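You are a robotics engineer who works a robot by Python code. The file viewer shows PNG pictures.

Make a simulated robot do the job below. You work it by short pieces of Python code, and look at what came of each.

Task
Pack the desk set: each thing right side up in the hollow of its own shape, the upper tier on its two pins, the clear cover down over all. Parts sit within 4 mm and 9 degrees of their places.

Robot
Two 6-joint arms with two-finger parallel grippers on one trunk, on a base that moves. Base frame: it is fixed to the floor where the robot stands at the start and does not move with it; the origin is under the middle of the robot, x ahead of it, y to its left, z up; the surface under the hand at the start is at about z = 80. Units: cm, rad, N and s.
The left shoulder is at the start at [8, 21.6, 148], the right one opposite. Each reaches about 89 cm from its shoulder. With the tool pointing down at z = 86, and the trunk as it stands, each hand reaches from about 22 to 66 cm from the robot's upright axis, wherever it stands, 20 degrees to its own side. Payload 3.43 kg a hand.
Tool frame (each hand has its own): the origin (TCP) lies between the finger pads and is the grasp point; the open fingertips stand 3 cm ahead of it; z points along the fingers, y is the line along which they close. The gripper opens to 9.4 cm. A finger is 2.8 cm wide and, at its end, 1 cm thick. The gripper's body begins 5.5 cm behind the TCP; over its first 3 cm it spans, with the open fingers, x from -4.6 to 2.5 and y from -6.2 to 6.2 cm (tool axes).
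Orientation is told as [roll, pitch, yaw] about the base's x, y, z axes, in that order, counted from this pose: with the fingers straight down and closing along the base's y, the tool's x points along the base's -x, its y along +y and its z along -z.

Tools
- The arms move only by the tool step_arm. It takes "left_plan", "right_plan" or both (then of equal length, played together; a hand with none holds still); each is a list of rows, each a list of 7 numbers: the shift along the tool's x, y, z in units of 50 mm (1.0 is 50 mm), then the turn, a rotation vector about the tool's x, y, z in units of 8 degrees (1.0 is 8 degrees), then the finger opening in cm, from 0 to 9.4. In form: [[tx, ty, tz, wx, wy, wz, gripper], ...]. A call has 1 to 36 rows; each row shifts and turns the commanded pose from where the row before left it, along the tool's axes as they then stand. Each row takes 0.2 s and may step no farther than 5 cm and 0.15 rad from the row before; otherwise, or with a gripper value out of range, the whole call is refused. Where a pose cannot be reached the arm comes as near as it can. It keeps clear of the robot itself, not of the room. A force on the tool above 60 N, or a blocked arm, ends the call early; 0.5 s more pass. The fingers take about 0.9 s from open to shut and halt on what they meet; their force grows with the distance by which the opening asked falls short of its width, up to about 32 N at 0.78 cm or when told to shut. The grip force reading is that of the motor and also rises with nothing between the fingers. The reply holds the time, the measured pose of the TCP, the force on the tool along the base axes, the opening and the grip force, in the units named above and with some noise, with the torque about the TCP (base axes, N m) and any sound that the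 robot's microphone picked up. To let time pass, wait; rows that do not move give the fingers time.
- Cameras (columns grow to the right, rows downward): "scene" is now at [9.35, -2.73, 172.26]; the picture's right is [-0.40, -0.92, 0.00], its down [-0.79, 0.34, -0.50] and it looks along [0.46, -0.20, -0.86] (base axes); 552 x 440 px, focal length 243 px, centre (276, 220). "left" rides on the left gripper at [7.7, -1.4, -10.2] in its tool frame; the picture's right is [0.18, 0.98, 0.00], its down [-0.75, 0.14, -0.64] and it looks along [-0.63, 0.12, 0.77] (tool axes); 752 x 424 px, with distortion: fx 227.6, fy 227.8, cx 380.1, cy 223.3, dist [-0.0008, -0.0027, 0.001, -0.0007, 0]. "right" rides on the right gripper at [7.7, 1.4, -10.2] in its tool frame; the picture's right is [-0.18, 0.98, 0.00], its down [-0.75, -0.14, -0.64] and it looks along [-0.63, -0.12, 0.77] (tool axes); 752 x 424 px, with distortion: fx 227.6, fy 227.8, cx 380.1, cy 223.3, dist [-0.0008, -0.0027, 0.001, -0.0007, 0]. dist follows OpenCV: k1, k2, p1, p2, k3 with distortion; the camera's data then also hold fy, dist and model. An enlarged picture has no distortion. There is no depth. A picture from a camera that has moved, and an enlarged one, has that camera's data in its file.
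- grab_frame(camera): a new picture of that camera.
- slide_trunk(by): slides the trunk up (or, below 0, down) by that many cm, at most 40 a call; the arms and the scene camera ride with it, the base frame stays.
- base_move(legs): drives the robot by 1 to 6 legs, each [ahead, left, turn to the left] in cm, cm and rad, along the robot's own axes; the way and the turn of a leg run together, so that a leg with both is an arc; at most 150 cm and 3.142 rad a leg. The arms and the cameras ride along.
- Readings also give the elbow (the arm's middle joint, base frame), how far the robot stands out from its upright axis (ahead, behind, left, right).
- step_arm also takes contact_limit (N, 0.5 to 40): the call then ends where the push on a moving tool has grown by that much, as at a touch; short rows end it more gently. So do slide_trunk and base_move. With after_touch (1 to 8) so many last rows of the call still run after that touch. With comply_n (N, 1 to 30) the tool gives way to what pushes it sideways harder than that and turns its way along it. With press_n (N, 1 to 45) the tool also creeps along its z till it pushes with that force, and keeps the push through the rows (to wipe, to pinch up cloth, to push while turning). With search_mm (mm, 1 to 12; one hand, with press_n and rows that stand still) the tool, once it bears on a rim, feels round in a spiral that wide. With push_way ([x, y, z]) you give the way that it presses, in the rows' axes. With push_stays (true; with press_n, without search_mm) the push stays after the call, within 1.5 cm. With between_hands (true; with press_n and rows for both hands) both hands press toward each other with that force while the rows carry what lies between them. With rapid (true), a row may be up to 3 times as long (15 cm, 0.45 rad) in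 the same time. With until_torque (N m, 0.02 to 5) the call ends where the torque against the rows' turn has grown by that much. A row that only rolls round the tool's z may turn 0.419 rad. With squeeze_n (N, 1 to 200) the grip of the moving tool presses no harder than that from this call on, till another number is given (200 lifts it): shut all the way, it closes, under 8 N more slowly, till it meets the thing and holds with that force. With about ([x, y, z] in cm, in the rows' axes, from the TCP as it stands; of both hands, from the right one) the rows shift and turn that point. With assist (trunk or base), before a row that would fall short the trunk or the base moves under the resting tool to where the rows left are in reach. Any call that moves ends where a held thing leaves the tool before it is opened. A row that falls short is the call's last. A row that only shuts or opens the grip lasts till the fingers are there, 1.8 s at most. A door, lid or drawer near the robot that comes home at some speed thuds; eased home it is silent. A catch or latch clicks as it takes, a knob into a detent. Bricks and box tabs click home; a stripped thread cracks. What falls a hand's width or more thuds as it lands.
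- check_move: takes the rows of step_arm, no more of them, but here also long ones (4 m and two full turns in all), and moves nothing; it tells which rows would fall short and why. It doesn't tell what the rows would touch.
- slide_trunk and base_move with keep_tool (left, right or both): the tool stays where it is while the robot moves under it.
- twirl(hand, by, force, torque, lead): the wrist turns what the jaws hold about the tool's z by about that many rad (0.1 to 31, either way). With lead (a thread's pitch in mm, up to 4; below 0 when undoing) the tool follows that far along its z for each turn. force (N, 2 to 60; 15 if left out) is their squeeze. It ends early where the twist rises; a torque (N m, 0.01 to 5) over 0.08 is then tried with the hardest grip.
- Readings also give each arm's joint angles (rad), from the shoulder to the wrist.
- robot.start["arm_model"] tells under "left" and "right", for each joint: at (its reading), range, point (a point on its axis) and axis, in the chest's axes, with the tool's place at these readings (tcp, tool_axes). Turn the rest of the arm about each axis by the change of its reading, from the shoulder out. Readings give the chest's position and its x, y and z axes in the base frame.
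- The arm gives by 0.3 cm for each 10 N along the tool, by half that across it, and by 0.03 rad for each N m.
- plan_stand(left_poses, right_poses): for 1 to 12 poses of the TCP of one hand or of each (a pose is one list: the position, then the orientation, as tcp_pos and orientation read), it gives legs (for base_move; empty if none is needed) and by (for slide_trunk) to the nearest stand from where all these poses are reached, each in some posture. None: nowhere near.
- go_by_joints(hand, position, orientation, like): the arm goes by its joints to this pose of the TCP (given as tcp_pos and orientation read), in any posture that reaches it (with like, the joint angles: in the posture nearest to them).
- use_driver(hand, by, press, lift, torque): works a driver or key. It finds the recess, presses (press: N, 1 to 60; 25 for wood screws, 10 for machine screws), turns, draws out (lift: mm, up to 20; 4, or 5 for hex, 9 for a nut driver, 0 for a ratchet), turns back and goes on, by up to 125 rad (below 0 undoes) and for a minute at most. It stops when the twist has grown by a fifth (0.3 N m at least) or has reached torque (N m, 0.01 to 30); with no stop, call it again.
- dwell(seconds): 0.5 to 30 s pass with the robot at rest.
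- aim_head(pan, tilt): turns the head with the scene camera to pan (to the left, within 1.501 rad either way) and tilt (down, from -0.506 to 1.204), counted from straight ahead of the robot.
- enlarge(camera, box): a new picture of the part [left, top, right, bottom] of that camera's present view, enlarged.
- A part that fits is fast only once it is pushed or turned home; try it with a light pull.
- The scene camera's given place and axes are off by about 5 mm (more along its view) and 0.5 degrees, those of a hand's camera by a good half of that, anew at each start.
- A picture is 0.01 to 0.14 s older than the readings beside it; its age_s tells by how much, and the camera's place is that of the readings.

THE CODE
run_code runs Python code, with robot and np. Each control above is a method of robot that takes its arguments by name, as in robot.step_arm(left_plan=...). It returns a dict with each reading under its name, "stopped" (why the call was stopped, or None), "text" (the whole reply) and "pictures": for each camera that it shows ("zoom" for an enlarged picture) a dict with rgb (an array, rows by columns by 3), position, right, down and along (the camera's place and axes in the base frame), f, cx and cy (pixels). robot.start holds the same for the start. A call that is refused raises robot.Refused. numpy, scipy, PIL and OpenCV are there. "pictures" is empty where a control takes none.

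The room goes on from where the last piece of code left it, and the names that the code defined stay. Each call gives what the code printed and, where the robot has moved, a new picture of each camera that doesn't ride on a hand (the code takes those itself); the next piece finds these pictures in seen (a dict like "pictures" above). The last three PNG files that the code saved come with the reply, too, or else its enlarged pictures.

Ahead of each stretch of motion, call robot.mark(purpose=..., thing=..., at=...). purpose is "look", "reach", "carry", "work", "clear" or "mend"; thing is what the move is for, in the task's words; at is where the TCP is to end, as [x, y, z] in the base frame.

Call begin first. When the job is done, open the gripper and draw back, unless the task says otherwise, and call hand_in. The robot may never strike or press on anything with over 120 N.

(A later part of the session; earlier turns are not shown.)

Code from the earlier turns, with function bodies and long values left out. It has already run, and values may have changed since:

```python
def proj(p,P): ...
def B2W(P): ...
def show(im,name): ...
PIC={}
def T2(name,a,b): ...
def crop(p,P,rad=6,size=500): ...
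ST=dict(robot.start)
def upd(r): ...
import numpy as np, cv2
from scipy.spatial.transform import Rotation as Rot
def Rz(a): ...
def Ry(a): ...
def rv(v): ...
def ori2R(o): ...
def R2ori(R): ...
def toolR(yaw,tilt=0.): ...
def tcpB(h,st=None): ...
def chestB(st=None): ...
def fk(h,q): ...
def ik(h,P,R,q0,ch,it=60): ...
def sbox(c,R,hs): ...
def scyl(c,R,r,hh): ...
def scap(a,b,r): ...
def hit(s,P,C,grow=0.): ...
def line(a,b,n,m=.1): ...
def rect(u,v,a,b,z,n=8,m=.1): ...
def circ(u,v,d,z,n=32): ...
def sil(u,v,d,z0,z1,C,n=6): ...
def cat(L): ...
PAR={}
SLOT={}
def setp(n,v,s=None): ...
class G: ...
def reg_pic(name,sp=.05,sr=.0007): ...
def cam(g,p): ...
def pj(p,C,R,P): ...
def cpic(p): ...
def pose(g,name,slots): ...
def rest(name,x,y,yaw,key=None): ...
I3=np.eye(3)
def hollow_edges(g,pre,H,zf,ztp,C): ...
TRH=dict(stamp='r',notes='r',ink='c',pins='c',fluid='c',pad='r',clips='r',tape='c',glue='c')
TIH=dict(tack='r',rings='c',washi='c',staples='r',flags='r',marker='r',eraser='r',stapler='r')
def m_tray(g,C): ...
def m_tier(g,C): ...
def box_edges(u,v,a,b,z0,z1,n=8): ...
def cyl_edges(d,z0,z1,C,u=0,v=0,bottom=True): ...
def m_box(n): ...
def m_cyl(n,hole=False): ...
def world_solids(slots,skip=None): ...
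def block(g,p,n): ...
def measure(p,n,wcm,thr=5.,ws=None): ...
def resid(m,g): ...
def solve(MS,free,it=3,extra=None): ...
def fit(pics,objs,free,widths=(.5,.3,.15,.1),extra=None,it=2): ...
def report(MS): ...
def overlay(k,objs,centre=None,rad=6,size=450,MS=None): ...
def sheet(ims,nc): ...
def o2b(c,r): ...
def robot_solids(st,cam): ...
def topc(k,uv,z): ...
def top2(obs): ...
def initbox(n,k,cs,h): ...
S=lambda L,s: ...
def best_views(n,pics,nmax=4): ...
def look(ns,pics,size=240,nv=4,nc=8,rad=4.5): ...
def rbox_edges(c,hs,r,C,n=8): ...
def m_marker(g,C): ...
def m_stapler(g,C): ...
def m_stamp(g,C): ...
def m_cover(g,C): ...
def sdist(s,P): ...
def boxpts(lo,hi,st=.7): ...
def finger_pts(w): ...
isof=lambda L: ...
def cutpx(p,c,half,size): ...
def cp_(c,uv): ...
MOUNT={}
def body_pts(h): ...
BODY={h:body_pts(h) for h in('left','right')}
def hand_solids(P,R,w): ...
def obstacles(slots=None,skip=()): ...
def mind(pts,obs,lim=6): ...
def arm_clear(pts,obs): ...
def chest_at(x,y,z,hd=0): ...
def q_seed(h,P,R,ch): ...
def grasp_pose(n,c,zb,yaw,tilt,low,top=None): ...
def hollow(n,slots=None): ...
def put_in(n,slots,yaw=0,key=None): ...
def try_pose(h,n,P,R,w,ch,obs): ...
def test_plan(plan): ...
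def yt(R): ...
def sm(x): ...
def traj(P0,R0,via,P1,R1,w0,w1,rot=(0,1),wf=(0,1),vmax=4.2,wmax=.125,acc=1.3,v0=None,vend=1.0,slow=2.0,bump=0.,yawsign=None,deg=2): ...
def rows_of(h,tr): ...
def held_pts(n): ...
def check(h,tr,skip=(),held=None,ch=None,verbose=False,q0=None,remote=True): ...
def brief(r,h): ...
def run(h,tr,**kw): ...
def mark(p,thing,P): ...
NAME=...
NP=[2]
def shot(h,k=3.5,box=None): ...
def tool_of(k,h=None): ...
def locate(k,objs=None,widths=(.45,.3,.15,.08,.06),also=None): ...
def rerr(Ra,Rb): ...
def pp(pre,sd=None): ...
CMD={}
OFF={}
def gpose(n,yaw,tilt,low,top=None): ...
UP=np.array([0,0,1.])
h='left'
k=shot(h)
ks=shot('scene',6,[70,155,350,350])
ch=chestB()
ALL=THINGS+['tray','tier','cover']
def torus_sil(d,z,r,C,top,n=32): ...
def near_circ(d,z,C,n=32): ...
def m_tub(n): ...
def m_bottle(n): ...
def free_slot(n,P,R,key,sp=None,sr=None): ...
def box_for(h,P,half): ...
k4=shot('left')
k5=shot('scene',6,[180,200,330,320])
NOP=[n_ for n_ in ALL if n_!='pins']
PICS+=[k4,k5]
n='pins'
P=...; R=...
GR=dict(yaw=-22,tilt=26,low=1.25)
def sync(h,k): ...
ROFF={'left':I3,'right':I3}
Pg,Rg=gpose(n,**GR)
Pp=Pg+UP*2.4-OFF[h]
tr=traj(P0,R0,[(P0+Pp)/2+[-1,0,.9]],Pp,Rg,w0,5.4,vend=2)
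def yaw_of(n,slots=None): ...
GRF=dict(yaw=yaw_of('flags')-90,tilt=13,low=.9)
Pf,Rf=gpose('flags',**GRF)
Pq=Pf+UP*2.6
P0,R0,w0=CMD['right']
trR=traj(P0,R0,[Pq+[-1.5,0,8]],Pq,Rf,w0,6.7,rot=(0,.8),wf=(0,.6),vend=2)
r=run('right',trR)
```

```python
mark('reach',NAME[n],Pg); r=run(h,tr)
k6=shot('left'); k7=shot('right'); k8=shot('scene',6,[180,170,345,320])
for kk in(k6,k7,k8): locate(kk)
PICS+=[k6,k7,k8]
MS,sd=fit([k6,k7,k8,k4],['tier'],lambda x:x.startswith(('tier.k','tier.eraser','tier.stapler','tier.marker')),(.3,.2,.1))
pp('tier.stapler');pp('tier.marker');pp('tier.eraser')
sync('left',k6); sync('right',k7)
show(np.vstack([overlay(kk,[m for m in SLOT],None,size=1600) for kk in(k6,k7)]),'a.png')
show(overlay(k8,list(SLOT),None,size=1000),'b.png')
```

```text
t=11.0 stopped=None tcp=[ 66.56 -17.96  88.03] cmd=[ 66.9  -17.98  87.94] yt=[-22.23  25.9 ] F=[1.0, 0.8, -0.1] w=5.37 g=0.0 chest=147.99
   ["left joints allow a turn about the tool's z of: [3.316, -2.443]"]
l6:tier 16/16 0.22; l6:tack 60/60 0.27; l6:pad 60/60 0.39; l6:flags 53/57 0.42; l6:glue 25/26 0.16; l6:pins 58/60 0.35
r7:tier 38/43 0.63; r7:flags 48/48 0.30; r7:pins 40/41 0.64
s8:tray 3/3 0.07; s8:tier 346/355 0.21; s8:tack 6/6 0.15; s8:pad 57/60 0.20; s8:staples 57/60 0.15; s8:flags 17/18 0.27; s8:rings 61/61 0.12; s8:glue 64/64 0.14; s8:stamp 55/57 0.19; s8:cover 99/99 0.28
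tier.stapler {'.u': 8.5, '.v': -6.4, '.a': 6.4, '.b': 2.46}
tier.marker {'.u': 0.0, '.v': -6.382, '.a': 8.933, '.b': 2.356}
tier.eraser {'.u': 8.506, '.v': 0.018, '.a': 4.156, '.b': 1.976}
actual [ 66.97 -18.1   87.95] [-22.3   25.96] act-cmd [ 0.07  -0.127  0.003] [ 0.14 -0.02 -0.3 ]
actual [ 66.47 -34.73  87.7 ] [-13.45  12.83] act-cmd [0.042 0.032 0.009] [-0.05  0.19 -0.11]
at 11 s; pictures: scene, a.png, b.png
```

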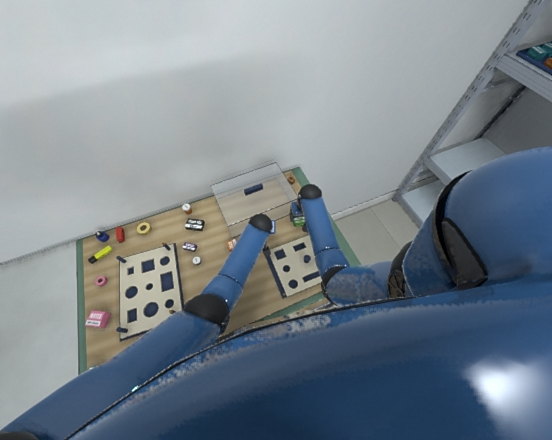

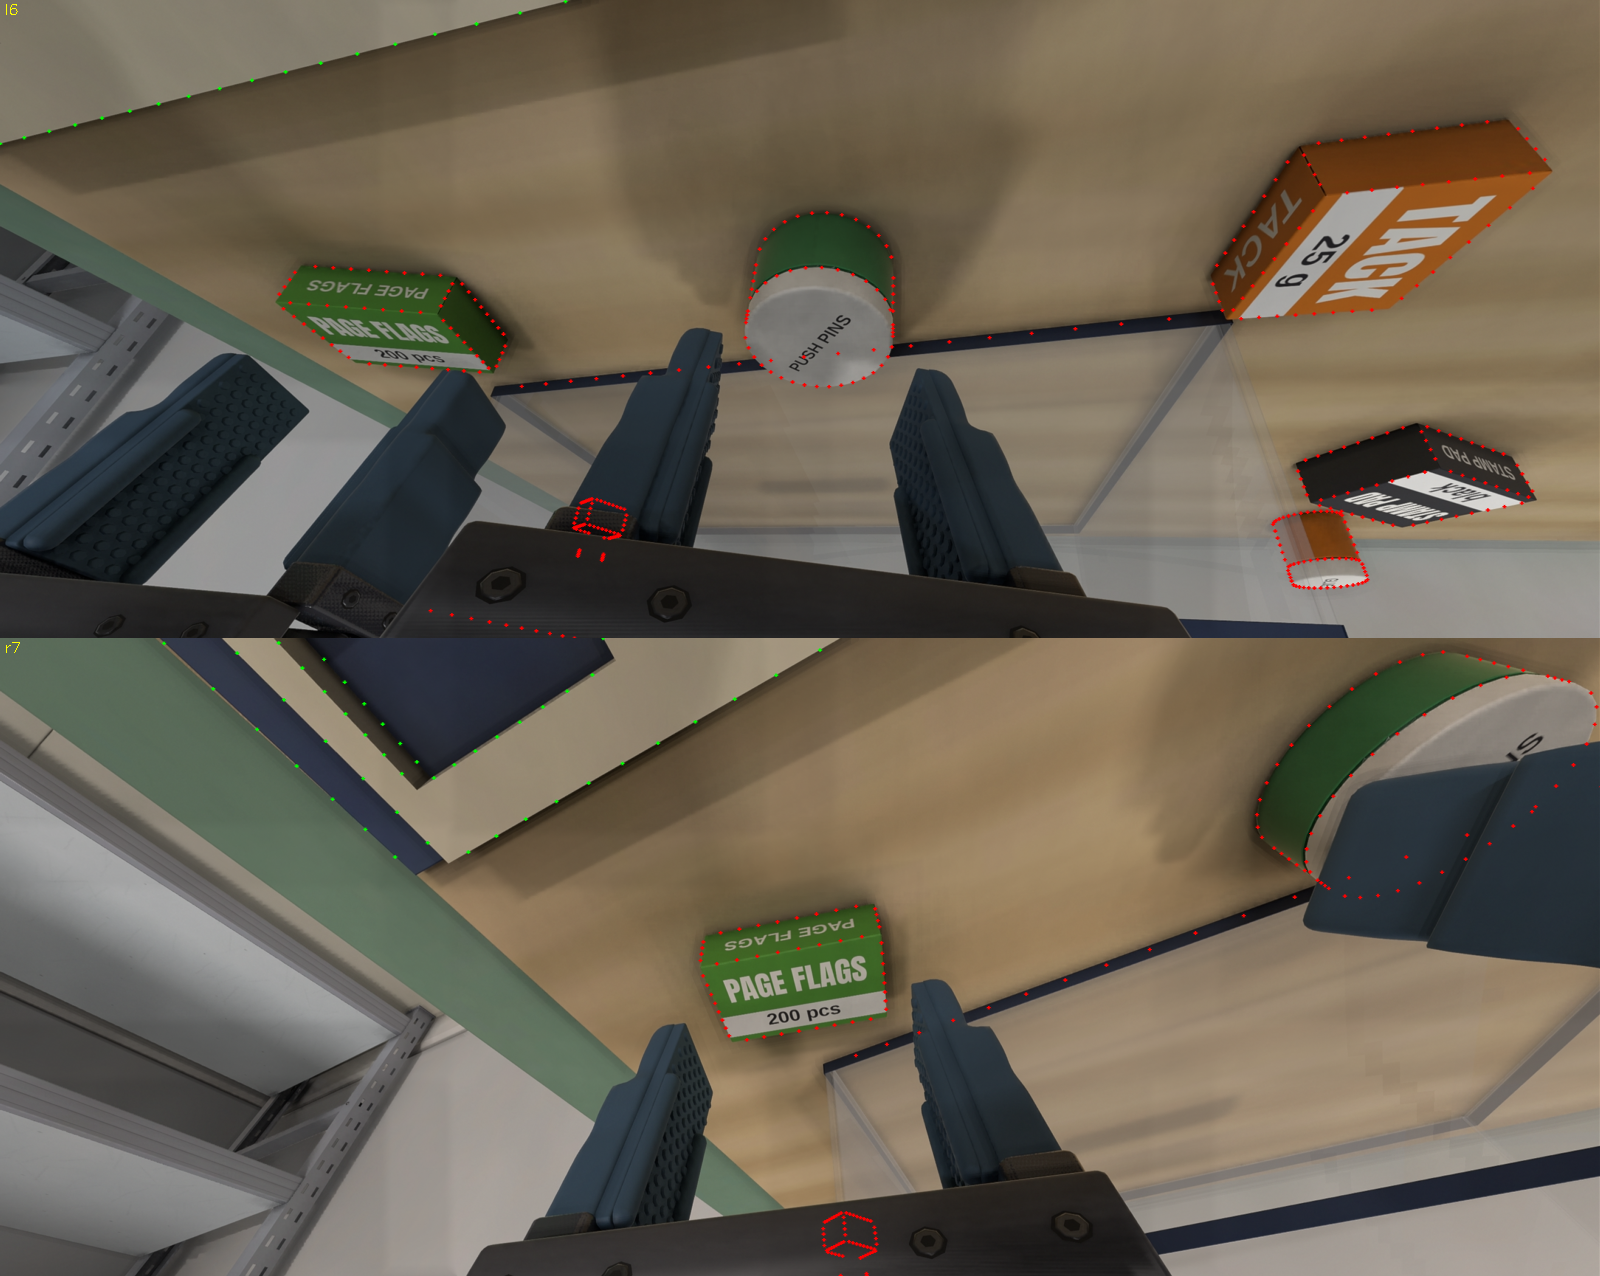

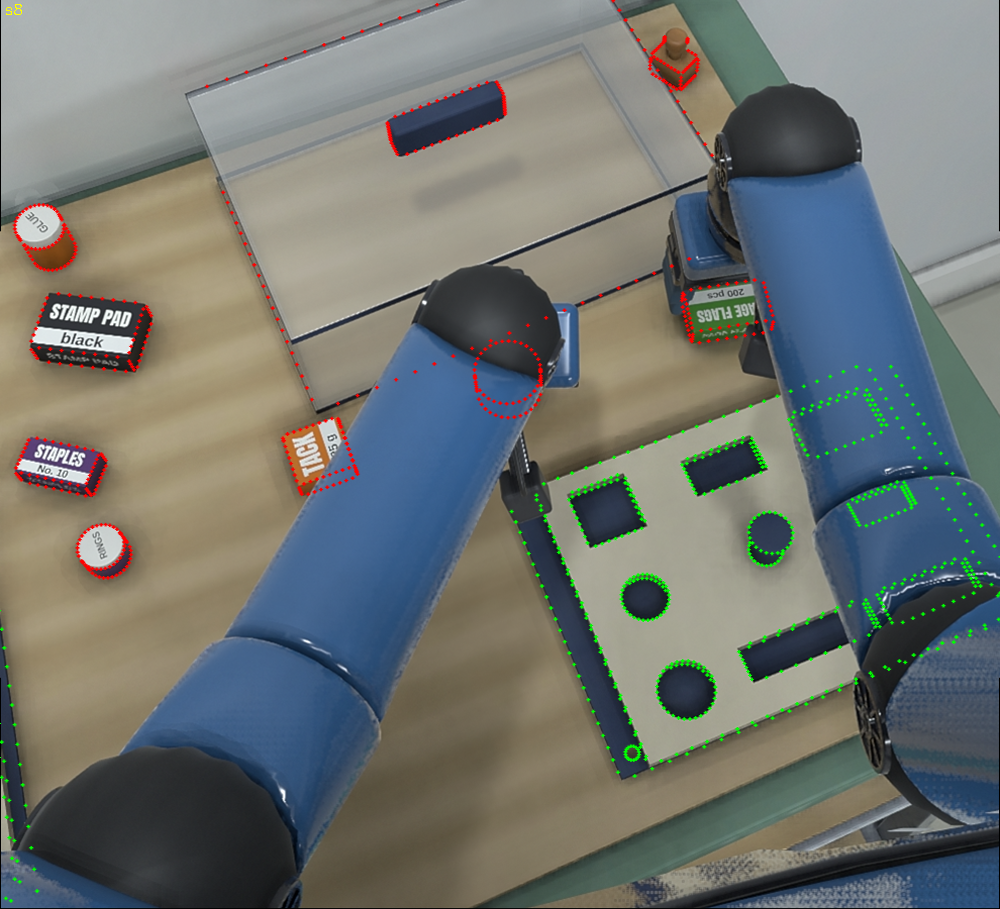

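```python
GAP={'left':.22,'right':.14}
def tips_view(k,size=400,half=45):
    p=PIC[k]; h=p['cam']; Cm,Rm=MOUNT[h]; w=p['st'][h+'_width']; ims=[]
    for j in(-1,1):
        uv=pj(p,Cm,Rm,np.array([[i*1.4,j*(w/2+GAP[h]),3.] for i in(1,-1)])); c=uv.mean(0); hf=half*p['f']/400; s=size/(2*hf)
        im=np.clip(cutpx(p,c,hf,size)*1.6,0,255).astype(np.uint8)
        for u in uv: cv2.circle(im,tuple(int(x) for x in (u-c)*s+size/2),2,(255,0,0),-1)
        ims.append(im)
    return np.hstack(ims)
show(np.hstack([tips_view(k6),tips_view(k7)]),'a.png')
ims=[]
for kk,hh in((k8,'left'),(k8,'right')):
    p=PIC[kk]; P,R=tool_of(k6 if hh=='left' else k7); q=crop(cpic(p),P-R[:,2]*7+R[:,0]*3,13,640); im=q['rgb'].copy()
    for u in proj(q,B2W(BODY[hh]@R.T+P)): cv2.circle(im,(int(u[0]),int(u[1])),1,(255,0,0),-1)
    ims.append(im)
show(np.hstack(ims),'b.png')
```

```text
at 11 s; pictures: a.png, b.png
```

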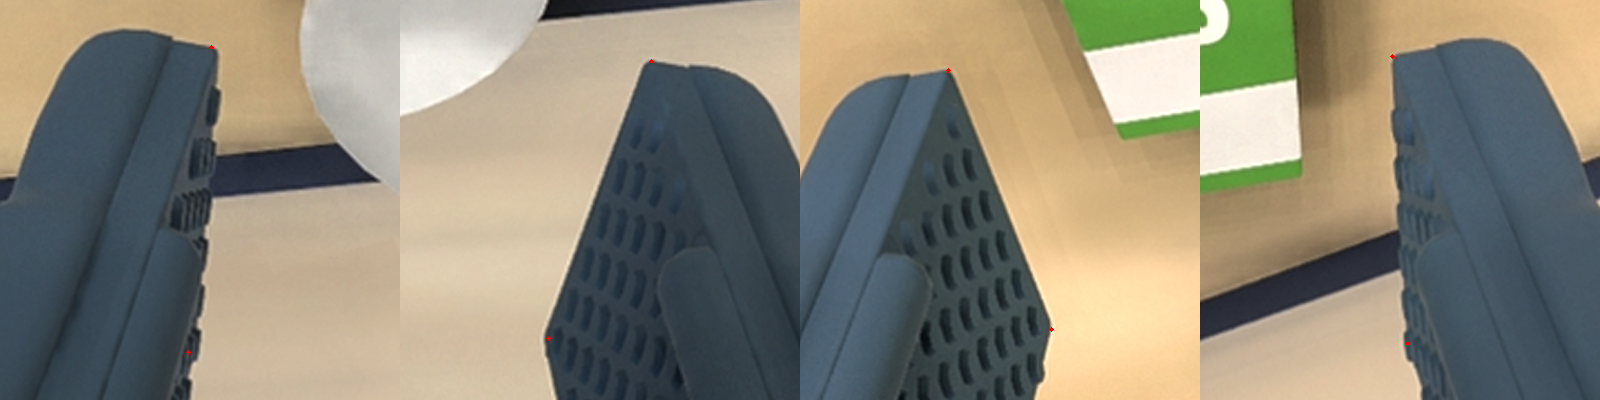

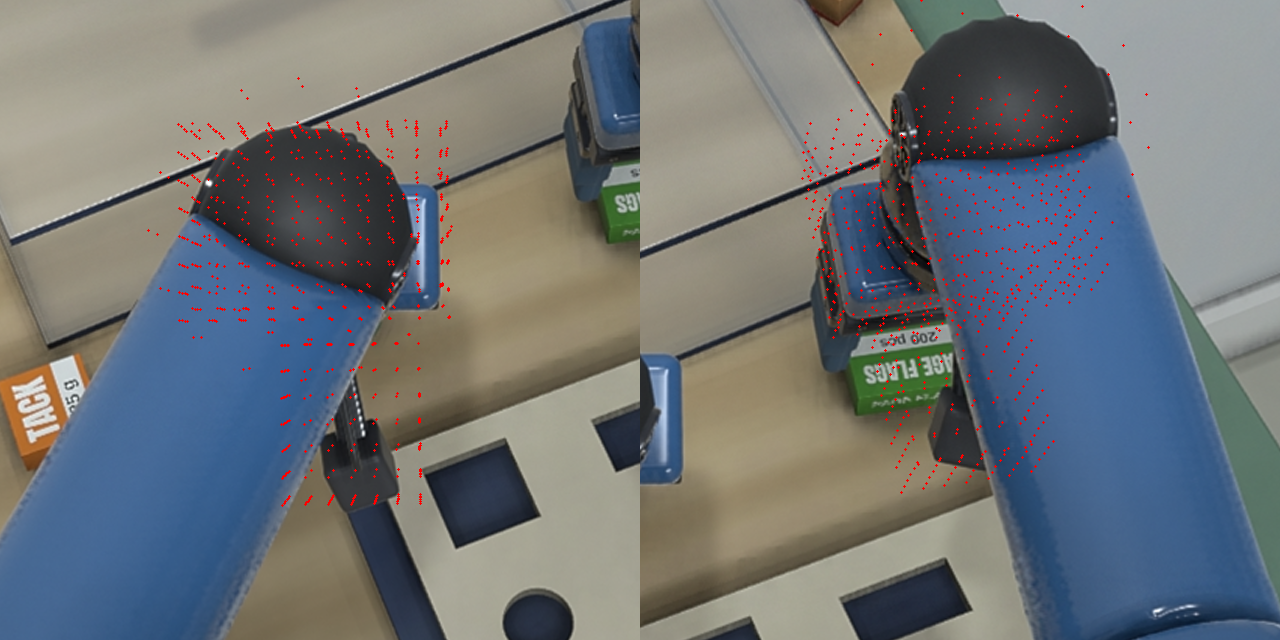

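```python
HELD={'left':None,'right':None}
def descend_grip(h,n,GR,sq=15,chk=True):
    Pg,Rg=gpose(n,**GR); P0,R0,w0=CMD[h]; Rc=ROFF[h].T@Rg if GR.get('fixrot',1) else Rg
    tr=traj(P0,R0,[],Pg-OFF[h],Rc,w0,w0,vend=.8,slow=1.); 
    if chk: check(h,tr,skip=(n,),remote=False)
    tr+=[tr[-1],(tr[-1][0],tr[-1][1],0.)]
    mark('reach',NAME[n],Pg); return run(h,tr,squeeze_n=sq)
def inhand(h,n,k,key):
    """after closing, thing still on the bench: fit camera, then the thing"""
    p=PIC[k]; P,R=pose(G(),n,SLOT); rest(n,P[0],P[1],yaw_of(n),key); p['slots']=dict(SLOT)
    locate(k,[m for m in SLOT if m!=n and SLOT[m] is not None])
    MS,sd=fit([k],[n],lambda x:x.startswith(key+'.'),(.25,.15,.08,.06)); report(MS)
    P1,R1=pose(G(),n,SLOT); print(' moved by',np.round(P1-P,3),rerr(R1,R))
    Pt,Rt=tool_of(k); HELD[h]=(n,(P1-Pt)@Rt,Rt.T@R1,ST[h+'_width'],held_pts(n)); sync(h,k)
    print(' in tool',np.round(HELD[h][1],3),'yaw rel',round(yaw_of(n)-yt(Rt)[0],2))
    return MS
r=descend_grip('left','pins',GR)
k9=shot('left'); MS=inhand('left','pins',k9,'pins@g')
show(overlay(k9,list(SLOT),None,size=1600),'a.png')
```

```text
4 rows; ik -0.0 -@0 | mg 0.63 j3@3 | ext 1.5 -@3 | fing 0.81 cover@0 | body 1.45 cover@3 | arm 11.9 cover@3 | other 4.73 arm@3
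t=13.4 stopped=None tcp=[ 66.74 -17.85  85.5 ] cmd=[ 66.76 -17.98  85.51] yt=[-21.83  25.78] F=[-0.3, 0.3, 0.9] w=4.4 g=13.3 chest=148.0
   ["left joints allow a turn about the tool's z of: [3.491, -2.443]"]
l9:tier 22/22 0.28; l9:tack 59/59 0.40; l9:pad 60/60 0.50; l9:flags 60/60 0.45; l9:glue 15/17 0.06
l9:pins 43/47 0.33
 moved by [0.004 0.069 0.   ] [ 0.    0.   -0.48]
actual [ 66.91 -18.01  85.49] [-21.84  25.89] act-cmd [ 0.148 -0.031 -0.021] [-0.17  0.23 -0.14]
 in tool [ 1.332 -0.025  4.396] yaw rel 25.53
at 13 s; pictures: scene, a.png
```

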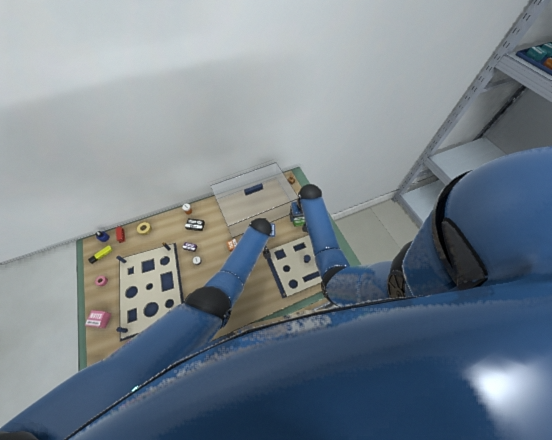

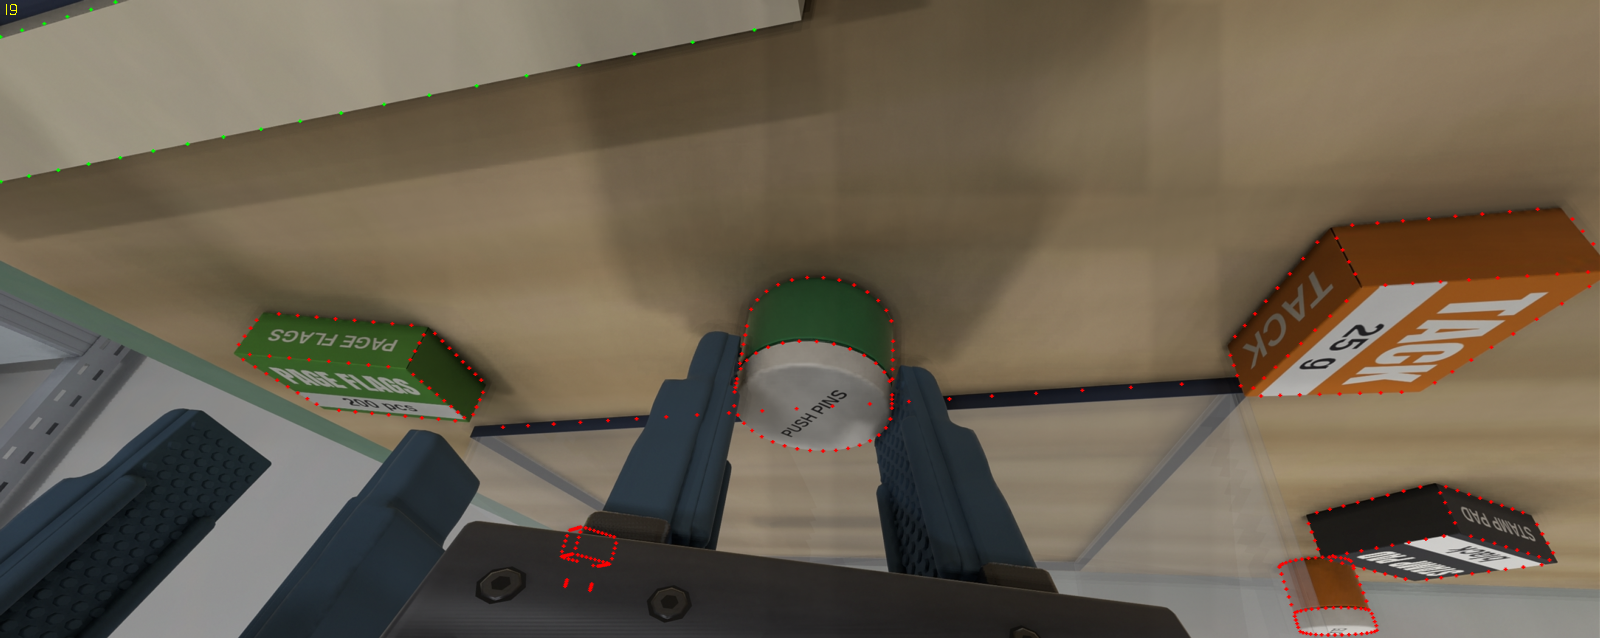

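```python
def place_pose(h,yaw_hand,hover,slots=None):
    """tool pose that puts the held thing upright over its hollow; yaw_hand is approximate for boxes"""
    n,p_,R_=HELD[h][:3]; par,c,hy=hollow(n,slots); best=None
    if n in('pins','rings','glue','ink','fluid','washi','tape'):
        y0=yt(R_.T)[0]; Ro=Rz(np.radians(yaw_hand-y0))
    else:
        for j in range(4):
            if j%2 and n not in('tack','notes'): continue
            Ro_=Rz(np.radians(hy+90*j)); d=abs((yt(Ro_@R_.T)[0]-yaw_hand+180)%360-180)
            if best is None or d<best[0]: best=(d,Ro_)
        Ro=best[1]
    R=Ro@R_.T; P=c+UP*(PAR[par+'.d']+hover)-R@p_
    return P,R
h='left'; Ph,Rh=place_pose(h,8,.6); P0,R0,w0=CMD[h]
tr=traj(P0,R0,[P0+[-.6,0,4.],P0+[-3,8,6],Ph+[0,-8,5],Ph+[0,0,3]],Ph-OFF[h]*.5,Rh,0,0,rot=(.1,.85),v0=1.,vend=1.)
check(h,tr,held=HELD[h]); print(yt(Rh))
```

```text
20 rows; ik -0.0 -@0 | mg 0.69 j3@0 | ext 2.0 -@0 | fing 1.17 cover@0 | body 1.94 cover@0 | arm 12.4 cover@0 | other 4.82 arm@0 | held 0.64 tray@19
  held: [0.74, 1.85, 2.74, 3.62, 4.04, 4.16, 4.41, 5.09, 4.67, 4.37, 4.45, 5.26, 5.3, 5.24, 5.05, 4.46, 3.3, 2.28, 1.34, 0.64]
   every row is in reach
(np.float64(8.0), np.float64(25.888608350387006))
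at 13 s; pictures: scene
```

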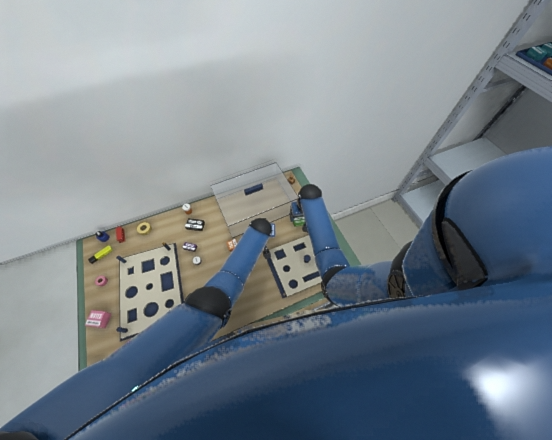

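```python
def hover_measure(h,sp=.04,sr=.7,widths=(.12,.07,.05),pic=True):
    n,p_,R_=HELD[h][:3]
    Pt,Rt=CMD[h][0]+OFF[h],CMD[h][1]; key=f'{n}@h{NP[0]}'
    SLOT[n]=free_slot(n,Pt+Rt@p_,Rt@R_,key); k=shot(h)
    locate(k,[m for m in SLOT if m!=n and SLOT[m] is not None])
    Pt,Rt=tool_of(k); Pa,Ra=Pt+Rt@p_,Rt@R_; free_slot(n,Pa,Ra,key,sp,sr)
    m=measure(PIC[k],n,.1); r0=np.median(abs(resid(m,G())))
    MS,sd=fit([k],[n],lambda x:x.startswith(key+'.'),widths); P,R=pose(G(),n,SLOT)
    print(f' held resid {r0:.2f} ->',end=' '); report(MS); print(' slip(tool)',np.round((P-Pa)@Rt,3),rerr(R,Ra)@Rt)
    HELD[h]=(n,(P-Pt)@Rt,Rt.T@R)+HELD[h][3:]; sync(h,k)
    if n in TRH or n in TIH:
        par,c,hy=hollow(n); dy=(yaw_of(n)-hy+45)%90-45
        print(f' {n} bottom - hollow floor',np.round(P-c,3),'above rim',round(P[2]-c[2]-PAR[par+'.d'],3),'yaw err',round(dy,2),'lean',np.round(np.degrees(R[:2,2]),2))
    if pic: show(overlay(k,[m for m in SLOT if m!='cover'],None,size=1600),'a.png')
    return k
mark('carry',NAME['pins'],Ph-UP*1.5); r=run(h,tr)
k10=hover_measure(h)
```

```text
t=17.7 stopped=None tcp=[62.97 35.42 87.51] cmd=[63.25 35.34 87.49] yt=[ 7.95 25.9 ] F=[-0.5, -0.6, -0.1] w=4.4 g=12.2 chest=148.0
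   ["left joints allow a turn about the tool's z of: [2.618, -3.316]"]
l10:tray 267/271 0.21; l10:notes 48/48 0.32; l10:pad 52/60 0.22; l10:staples 50/50 0.25; l10:glue 8/8 0.20; l10:cover 4/4 1.50
 held resid 0.38 -> l10:pins 44/46 0.17
 slip(tool) [ 0.001 -0.009  0.006] [ 0.13001448  0.12102483 -0.06363352]
actual [63.39 35.48 87.53] [ 7.89 25.91] act-cmd [0.145 0.146 0.041] [ 0.18  0.   -0.11]
 pins bottom - hollow floor [0.074 0.165 1.536] above rim 0.646 yaw err 38.44 lean [ 0.11 -0.03]
at 18 s; pictures: scene, a.png
```

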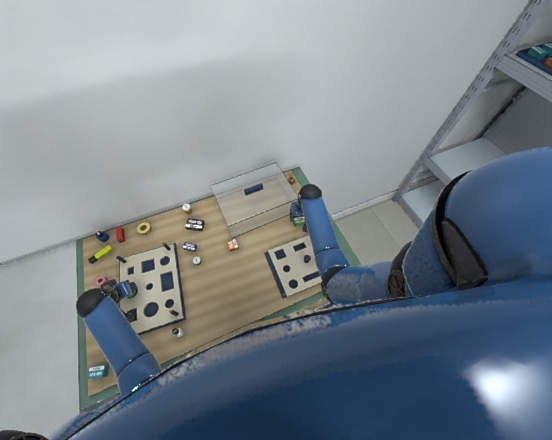

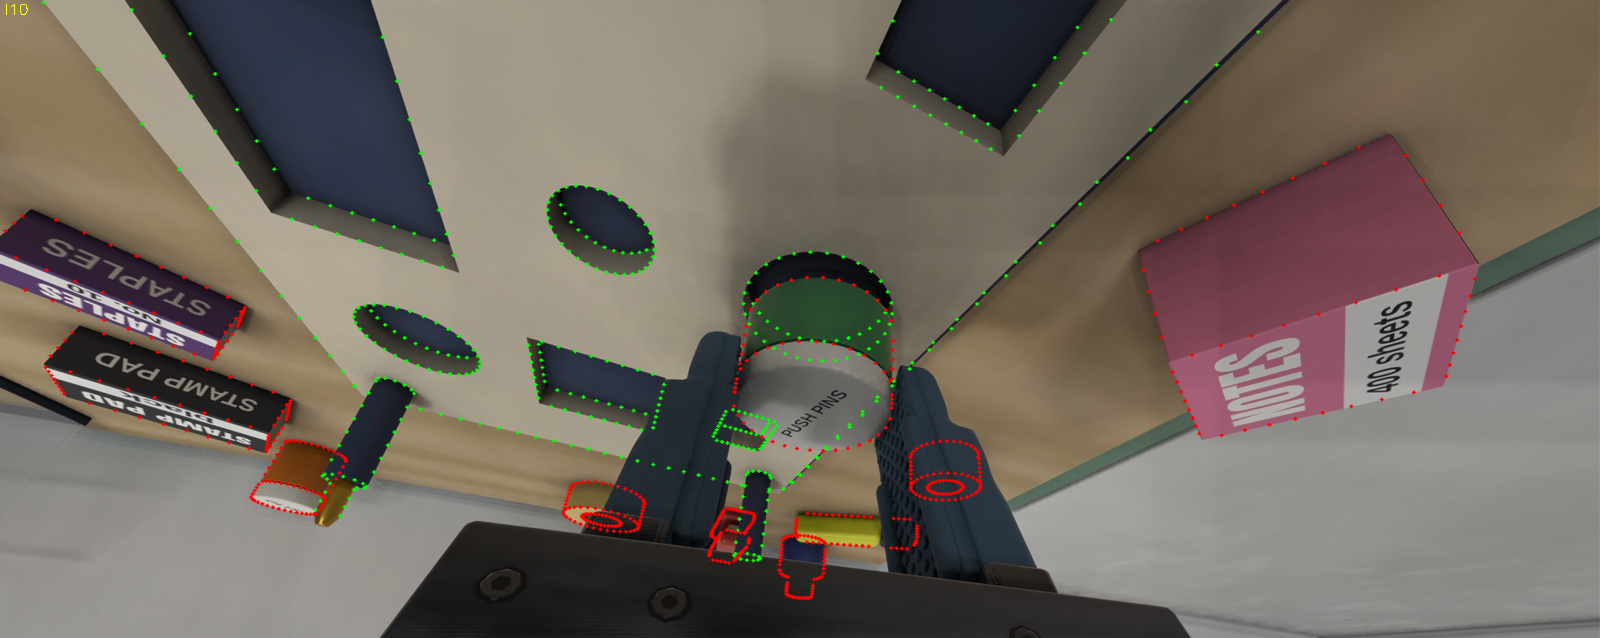

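```python
def target_cmd(h,hover,lean=False):
    n,p_,R_=HELD[h][:3]; P,R=pose(G(),n,SLOT); par,c,hy=hollow(n)
    dy=0 if n in('pins','rings','glue','ink','fluid','washi','tape') else -((yaw_of(n)-hy+45)%90-45)
    Q=Rz(np.radians(dy))
    if lean: Q=Q@rv(np.cross(R[:,2],UP))
    Pc,Rc,w=CMD[h]; Pt=Pc+OFF[h]; goal=c+UP*(PAR[par+'.d']+hover)
    return goal+Q@(Pt-P)-OFF[h],Q@Rc
def nudge(h,hover,lean=False):
    P1,R1=target_cmd(h,hover,lean); P0,R0,w=CMD[h]
    tr=[(P0+(P1-P0)*[.7,.7,.5],R0@rv(.7*Rot.from_matrix(R0.T@R1).as_rotvec()),w),(P1,R1,w)]
    return run(h,tr)
r=nudge(h,.18); k11=hover_measure(h,pic=False)
```

```text
t=18.6 stopped=None tcp=[62.81 35.26 87.08] cmd=[63.18 35.17 87.02] yt=[ 7.95 25.9 ] F=[0.3, -0.3, 0.6] w=4.4 g=12.0 chest=148.0
   ["left joints allow a turn about the tool's z of: [2.618, -3.316]"]
l11:tray 269/274 0.22; l11:notes 48/48 0.27; l11:pad 52/60 0.23; l11:staples 50/50 0.29; l11:glue 11/11 0.08; l11:cover 4/4 1.42
 held resid 0.24 -> l11:pins 45/48 0.20
 slip(tool) [-0.     0.004  0.005] [-0.01391708  0.03824337  0.00661507]
actual [63.21 35.26 86.95] [ 7.91 25.89] act-cmd [ 0.029  0.092 -0.066] [ 0.19  0.02 -0.09]
 pins bottom - hollow floor [-0.116 -0.049  0.959] above rim 0.069 yaw err 38.46 lean [ 0.17 -0.04]
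at 19 s; pictures: scene, 279_zoom.png, 280_zoom.png, 281_zoom.png
```

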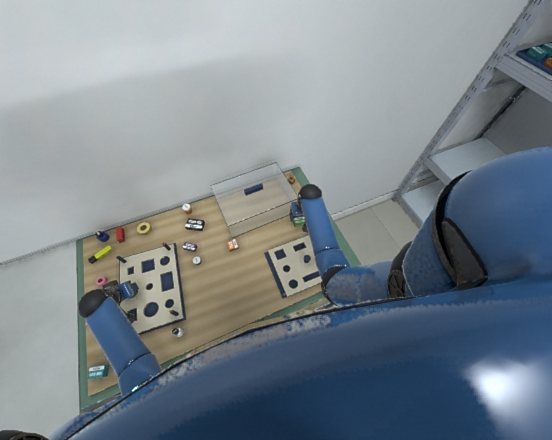

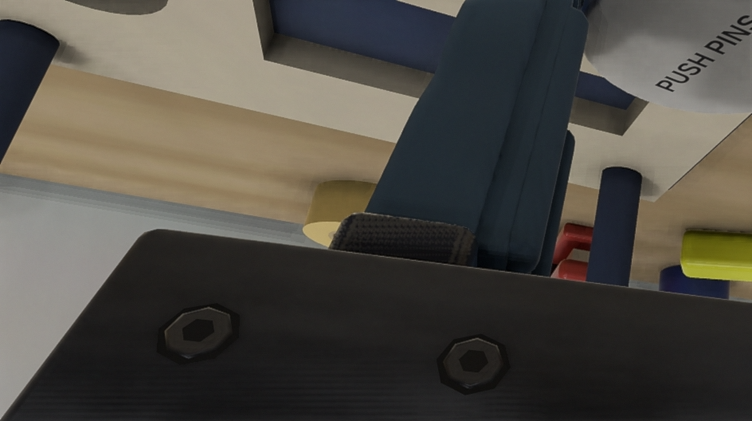

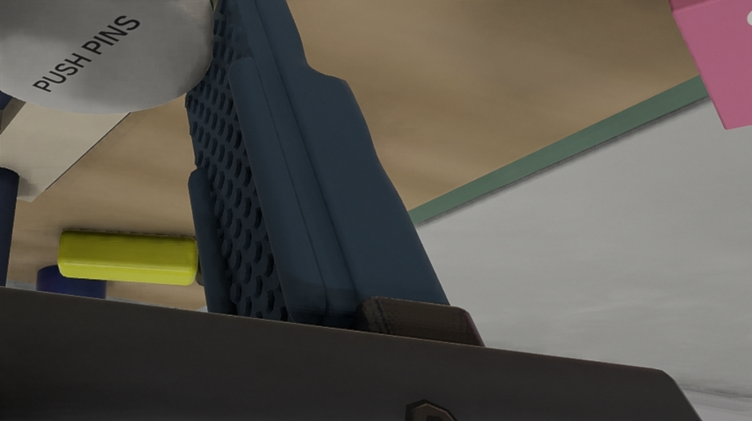

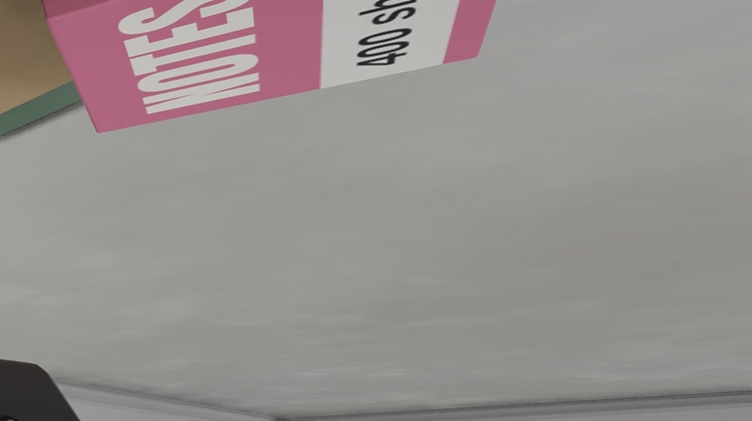

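```python
def tiny(): show(np.zeros((8,8,3),np.uint8),'t.png')
r=upd(robot.dwell(seconds=0.5)); brief(r,h); k12=hover_measure(h,pic=False); tiny()
for kk in ['l1','l2','l4','l6','l9',k10,k11,k12]:
    p=PIC[kk]; st=p['st']; P,R=tool_of(kk); cp,cR=chestB(st); f,fr,_,_=fk('left',st['left_joint angles'])
    cpn=np.array([13.93,-2.08,148.02]); cRn=Rz(.0036)
    print(kk,'act',np.round(P,2),'fk-act',np.round(cRn@f+cpn-P,2),'read-act',np.round(tcpB('left',st)[0]-P,2),'cmd-act',np.round(p['cmd']['left'][0]-P,2) if 'cmd' in p else '', st['left_joint angles'],np.round(cp,2),np.round(Rot.from_matrix(cR).as_rotvec(),4))
```

```text
t=19.1 stopped=None tcp=[62.83 35.26 87.09] cmd=[63.18 35.17 87.02] yt=[ 8.  25.9] F=[0.4, -0.2, 0.0] w=4.4 g=12.5 chest=148.0
l12:tray 256/261 0.23; l12:notes 48/48 0.26; l12:pad 51/60 0.28; l12:staples 50/50 0.25; l12:glue 11/11 0.23; l12:marker 6/6 0.29; l12:cover 4/4 1.49
 held resid 0.19 -> l12:pins 45/48 0.19
 slip(tool) [-0.001  0.     0.001] [0. 0. 0.]
actual [63.26 35.25 86.91] [ 7.9  25.88] act-cmd [ 0.083  0.076 -0.108] [ 0.19  0.03 -0.1 ]
 pins bottom - hollow floor [-0.061 -0.064  0.917] above rim 0.027 yaw err 38.45 lean [ 0.18 -0.05]
l1 act [ 69.45  17.03 104.08] fk-act [-0.39  0.01  0.32] read-act [-0.07 -0.    0.25] cmd-act  [-0.056, 0.375, 0.0, 1.604, 0.0, -1.981, 0.056] [ 13.95  -2.11 148.02] [0.0007 0.0014 0.0036]
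l2 act [ 64.97 -10.7   88.48] fk-act [-0.26  0.21  0.15] read-act [-0.2   0.21  0.07] cmd-act [0.1  0.1  0.02] [-0.574, 0.302, 0.0, 1.175, 0.113, -1.145, -0.328] [ 13.99  -2.07 148.  ] [0.     0.0001 0.0038]
l4 act [ 64.99 -10.73  88.47] fk-act [-0.26  0.22  0.27] read-act [-0.08  0.37  0.2 ] cmd-act [0.07 0.13 0.03] [-0.574, 0.302, 0.0, 1.178, 0.113, -1.147, -0.326] [ 14.    -2.08 148.  ] [0.     0.0002 0.0038]
l6 act [ 66.97 -18.1   87.95] fk-act [-0.37  0.13  0.23] read-act [-0.42  0.14  0.08] cmd-act [-0.07  0.13 -0.  ] [-0.756, 0.476, 0.0, 0.862, -0.199, -0.922, 0.45] [ 14.02  -2.12 147.99] [0.0003 0.0004 0.0038]
l9 act [ 66.91 -18.01  85.49] fk-act [-0.26  0.18  0.23] read-act [-0.17  0.16  0.01] cmd-act [-0.15  0.03  0.02] [-0.752, 0.522, 0.0, 0.7, -0.213, -0.806, 0.487] [ 13.97  -2.08 148.  ] [0.     0.0001 0.0038]
l10 act [63.39 35.48 87.53] fk-act [-0.4  -0.11  0.1 ] read-act [-0.43 -0.06 -0.02] cmd-act [-0.14 -0.15 -0.04] [0.424, 0.009, 0.0, 1.496, 0.147, -1.075, -0.328] [ 14.01  -2.06 148.  ] [-0.0001  0.0003  0.0038]
l11 act [63.21 35.26 86.95] fk-act [-0.27 -0.09  0.24] read-act [-0.4  -0.    0.13] cmd-act [-0.03 -0.09  0.07] [0.419, 0.007, 0.0, 1.484, 0.145, -1.059, -0.326] [ 13.99  -2.07 148.  ] [-0.      0.0001  0.0038]
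l12 act [63.26 35.25 86.91] fk-act [-0.32 -0.08  0.28] read-act [-0.43  0.01  0.18] cmd-act [-0.08 -0.08  0.11] [0.419, 0.007, 0.0, 1.484, 0.145, -1.059, -0.326] [ 14.    -2.07 148.  ] [0.     0.0002 0.0038]
at 19 s; pictures: scene, t.png
```

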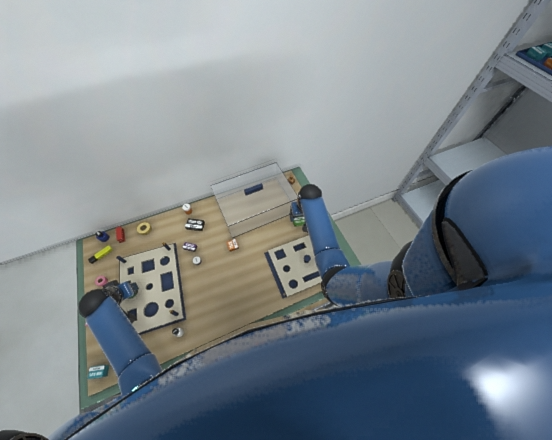

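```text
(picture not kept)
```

```python
def resync_cmd(h):
    P,R=tcpB(h); CMD[h]=(CMD[h][0],CMD[h][1],CMD[h][2])
def insert(h,gain=.75,depth=None,limit=4.,step=.25,lean=False):
    n=HELD[h][0]; par,c,hy=hollow(n); d=PAR[par+'.d']; P0,R0,w=CMD[h]
    P1,R1=target_cmd(h,-(depth or d-.03),lean); P1=P0+(P1-P0)*[gain,gain,1]
    above=pose(G(),n,SLOT)[0][2]-c[2]-d; dz=P0[2]-P1[2]
    first=max(min(above-.2,.3),0.03); zs=[first]; 
    if above-.15-first>.1: zs.append(above-.15)
    N=int(np.ceil((dz-zs[-1])/step)); zs+=list(np.linspace(zs[-1],dz,N+1)[1:])
    tr=[(np.r_[P1[:2],P0[2]-z],R1,w) for z in zs]
    return run(h,tr,contact_limit=limit)
r=insert(h); print(r['text'][-400:]); k13=hover_measure(h,sp=.1,sr=2)
```

```text
t=20.5 stopped=None tcp=[62.91 35.27 86.22] cmd=[63.22 35.22 86.13] yt=[ 7.95 25.9 ] F=[-0.3, -0.9, 0.0] w=4.4 g=12.5 chest=148.0
   ["left joints allow a turn about the tool's z of: [2.618, -3.316]"]
0, -1.302, -0.01]
right_elbow: [18.58, -36.16, 112.78]
left joints allow a turn about the tool's z of: [2.618, -3.316]
trunk travel left (down, up): [-81.1, 2.9]
robot x, y, heading: [11.95, -7.13, -0.394]
stands out: [55.7, 39.8, 41.9, 38.3]
chest position: [12.09, -7.36, 148.0]
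chest axes: [[0.9225, -0.3859, -0.0002], [0.3859, 0.9225, -0.0001], [0.0002, 0.0, 1.0]]
head pan, tilt: [-0.408, 1.044]
l13:tray 271/275 0.21; l13:notes 48/48 0.39; l13:pad 47/60 0.37; l13:staples 45/46 0.20; l13:glue 8/8 0.16; l13:cover 3/3 1.40
 held resid 0.11 -> l13:pins 29/47 0.16
 slip(tool) [ 0.007 -0.006 -0.004] [ 0.0573523   0.04926354 -0.02799675]
actual [63.26 35.31 86.11] [ 7.92 25.87] act-cmd [ 0.039  0.097 -0.019] [ 0.18  0.05 -0.08]
 pins bottom - hollow floor [-0.067 -0.004  0.119] above rim -0.771 yaw err 38.47 lean [0.23 0.04]
at 20 s; pictures: scene, a.png
```

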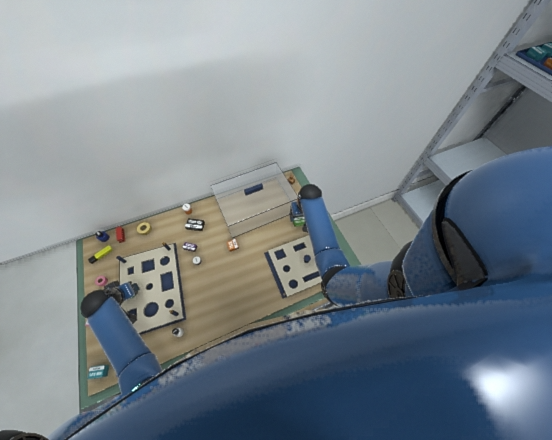

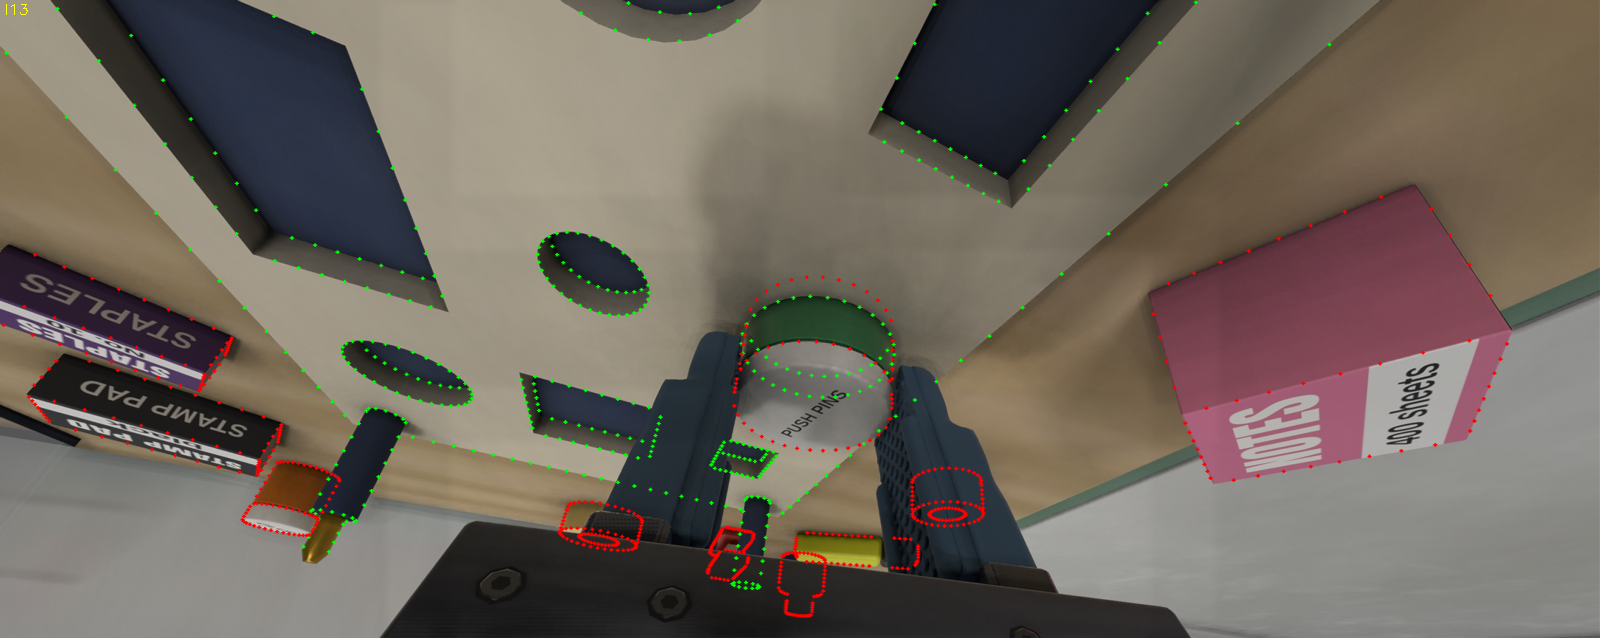

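```python
def release(h,extra=.8,w=None):
    n=HELD[h][0]; P,R,_=CMD[h]; w=w or ST[h+'_width']+extra
    mark('clear',NAME[n],P); r=run(h,[(P,R,w)])
    if n in TRH or n in TIH:
        par,c,hy=hollow(n); y=yaw_of(n)-hy
        if n not in('pins','rings','glue','ink','fluid','washi','tape'): y=90*round(y/90)
        put_in(n,SLOT,y)
    HELD[h]=None; return r
def plan_reach(h,n,GR,w,vias,up=None,**kw):
    Pg,Rg=gpose(n,**{a:b for a,b in GR.items() if a in('yaw','tilt','low','top')}); up=up or PAR[n+'.h']-GR['low']+1.0
    Pp=Pg+UP*up-OFF[h]*.5; P0,R0,w0=CMD[h]
    v=[P0+np.array(x[1:]) if x[0]=='a' else Pp+np.array(x[1:]) if x[0]=='b' else np.array(x[1:]) for x in vias]
    a=dict(rot=(.15,.85),wf=(.25,.7),vend=1.8); a.update(kw)
    return traj(P0,R0,v,Pp,Rg,w0,w,**a),Pg
def see(h,n,pic=True):
    """at the pre-grasp: fit camera on the other things, then the thing itself"""
    P,R=pose(G(),n,SLOT); key=f'{n}@p{NP[0]}'; old=SLOT[n]; rest(n,P[0],P[1],yaw_of(n),key); k=shot(h)
    locate(k,[m for m in SLOT if m!=n and SLOT[m] is not None])
    MS,sd=fit([k],[n],lambda x:x.startswith(key+'.'),(.25,.15,.08,.06)); report(MS)
    P1,R1=pose(G(),n,SLOT); print(f' {n} vs before',np.round(P1-P,3),rerr(R1,R)); sync(h,k)
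    if pic: show(overlay(k,[m for m in SLOT if m!='cover'],None,size=1600),'a.png')
    else: tiny()
    return k
def descend_grip(h,n,GR,sq=15,chk=True):
    Pg,Rg=gpose(n,**GR); P0,R0,w0=CMD[h]
    tr=traj(P0,R0,[],Pg-OFF[h],Rg,w0,w0,vend=.8,slow=1.); 
    if chk: check(h,tr,skip=(n,),remote=False)
    tr+=[tr[-1],(tr[-1][0],tr[-1][1],0.)]
    mark('reach',NAME[n],Pg); return run(h,tr,squeeze_n=sq)
release(h)
n='notes'; GR=dict(yaw=yaw_of(n)+90,tilt=0,low=2.3)
tr,Pg=plan_reach(h,n,GR,5.7,[('a',0,0,5.5),('b',0,0,3)],rot=(.2,.95))
check(h,tr,verbose=True)
```

```text
t=21.2 stopped=None tcp=[62.94 35.26 86.24] cmd=[63.22 35.22 86.13] yt=[ 7.95 25.9 ] F=[-0.5, -1.0, 0.3] w=5.22 g=0.0 chest=148.0
   ["left joints allow a turn about the tool's z of: [2.618, -3.316]"]
0 [63.2 35.3 86.9] [ 8. 26.] 5.2 ik=-0.0- mg=0.96j5 ext=12.6- fing=0.51pins body=4.46tray arm=13.0tray other=24-
1 [63.1 35.8 88.8] [ 8. 26.] 5.2 ik=-0.0- mg=0.89j5 ext=14.0- fing=1.13pins body=5.79tray arm=14.8tray other=24-
2 [62.5 37.1 90.6] [ 6. 25.] 5.2 ik=-0.0- mg=0.8j5 ext=15.1- fing=2.86pins body=6- arm=16.4tray other=24-
3 [62.  38.5 91.3] [ 2. 22.] 5.4 ik=-0.0- mg=0.7j5 ext=15.0- fing=3.63pins body=6- arm=17.6tray other=24-
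4 [61.4 39.7 91.7] [-3. 18.] 5.5 ik=-0.0- mg=0.61j5 ext=14.4- fing=3.73notes body=6- arm=18.4tray other=24-
5 [60.9 40.9 91.8] [-9. 14.] 5.5 ik=-0.0- mg=0.53j5 ext=13.6- fing=3.62notes body=6- arm=18.9tray other=24-
6 [60.5 42.1 91.8] [-14.  10.] 5.6 ik=-0.0- mg=0.47j5 ext=12.6- fing=3.63notes body=6- arm=19.3tray other=24-
7 [60.  43.3 91.7] [-20.   6.] 5.7 ik=-0.0- mg=0.43j5 ext=11.7- fing=3.6notes body=6- arm=19.4tray other=24-
8 [59.4 44.7 91.4] [-24.   3.] 5.7 ik=-0.0- mg=0.41j5 ext=10.7- fing=3.38notes body=6- arm=19.4tray other=24-
9 [59.  45.8 90.8] [-28.   1.] 5.7 ik=-0.0- mg=0.42j5 ext=9.9- fing=2.85notes body=6- arm=19.1tray other=24-
10 [58.6 46.6 89.7] [-29.   0.] 5.7 ik=-0.0- mg=0.45j5 ext=8.9- fing=1.85notes body=6- arm=18.4tray other=24-
11 [58.6 46.7 88.9] [-29.   0.] 5.7 ik=-0.0- mg=0.48j5 ext=8.4- fing=1.14notes body=6- arm=17.9tray other=24-
12 rows; ik -0.0 -@0 | mg 0.41 j5@8 | ext 8.4 -@11 | fing 0.51 pins@0 | body 4.46 tray@0 | arm 13.0 tray@0 | other 24 -@0
   every row is in reach
at 21 s; pictures: scene
```

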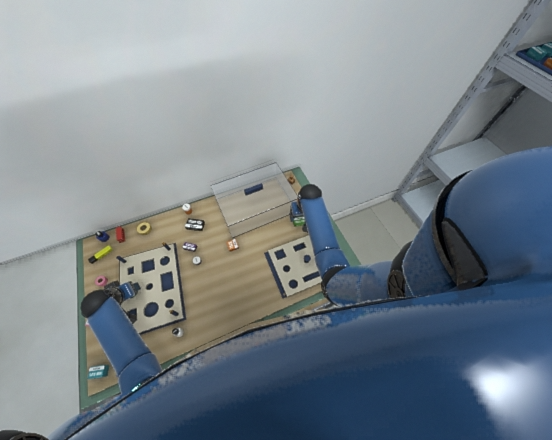

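```python
tr,Pg=plan_reach(h,n,GR,5.7,[('a',0,0,4.6),('b',0,0,1.8)],rot=(.2,.95))
check(h,tr,remote=False); mark('reach',NAME[n],Pg); r=run(h,tr); kk=see(h,n)
```

```text
12 rows; ik -0.0 -@0 | mg 0.43 j5@9 | ext 8.4 -@11 | fing 0.5 pins@0 | body 4.45 tray@0 | arm 12.9 tray@0 | other 24 -@0
t=24.0 stopped=None tcp=[58.37 46.78 88.91] cmd=[58.56 46.56 88.92] yt=[-28.48  -0.06] F=[-0.2, -0.5, 0.4] w=5.7 g=0.0 chest=148.0
   ["left joints allow a turn about the tool's z of: [1.745, -4.014]"]
l14:tray 232/245 0.26
l14:notes 45/48 0.62
 notes vs before [ 0.011 -0.021  0.   ] [ 0.    0.   -0.16]
actual [58.59 46.63 88.7 ] [-28.69  -0.04] act-cmd [ 0.034  0.068 -0.227] [-0.24  0.18  0.01]
at 24 s; pictures: scene, a.png
```

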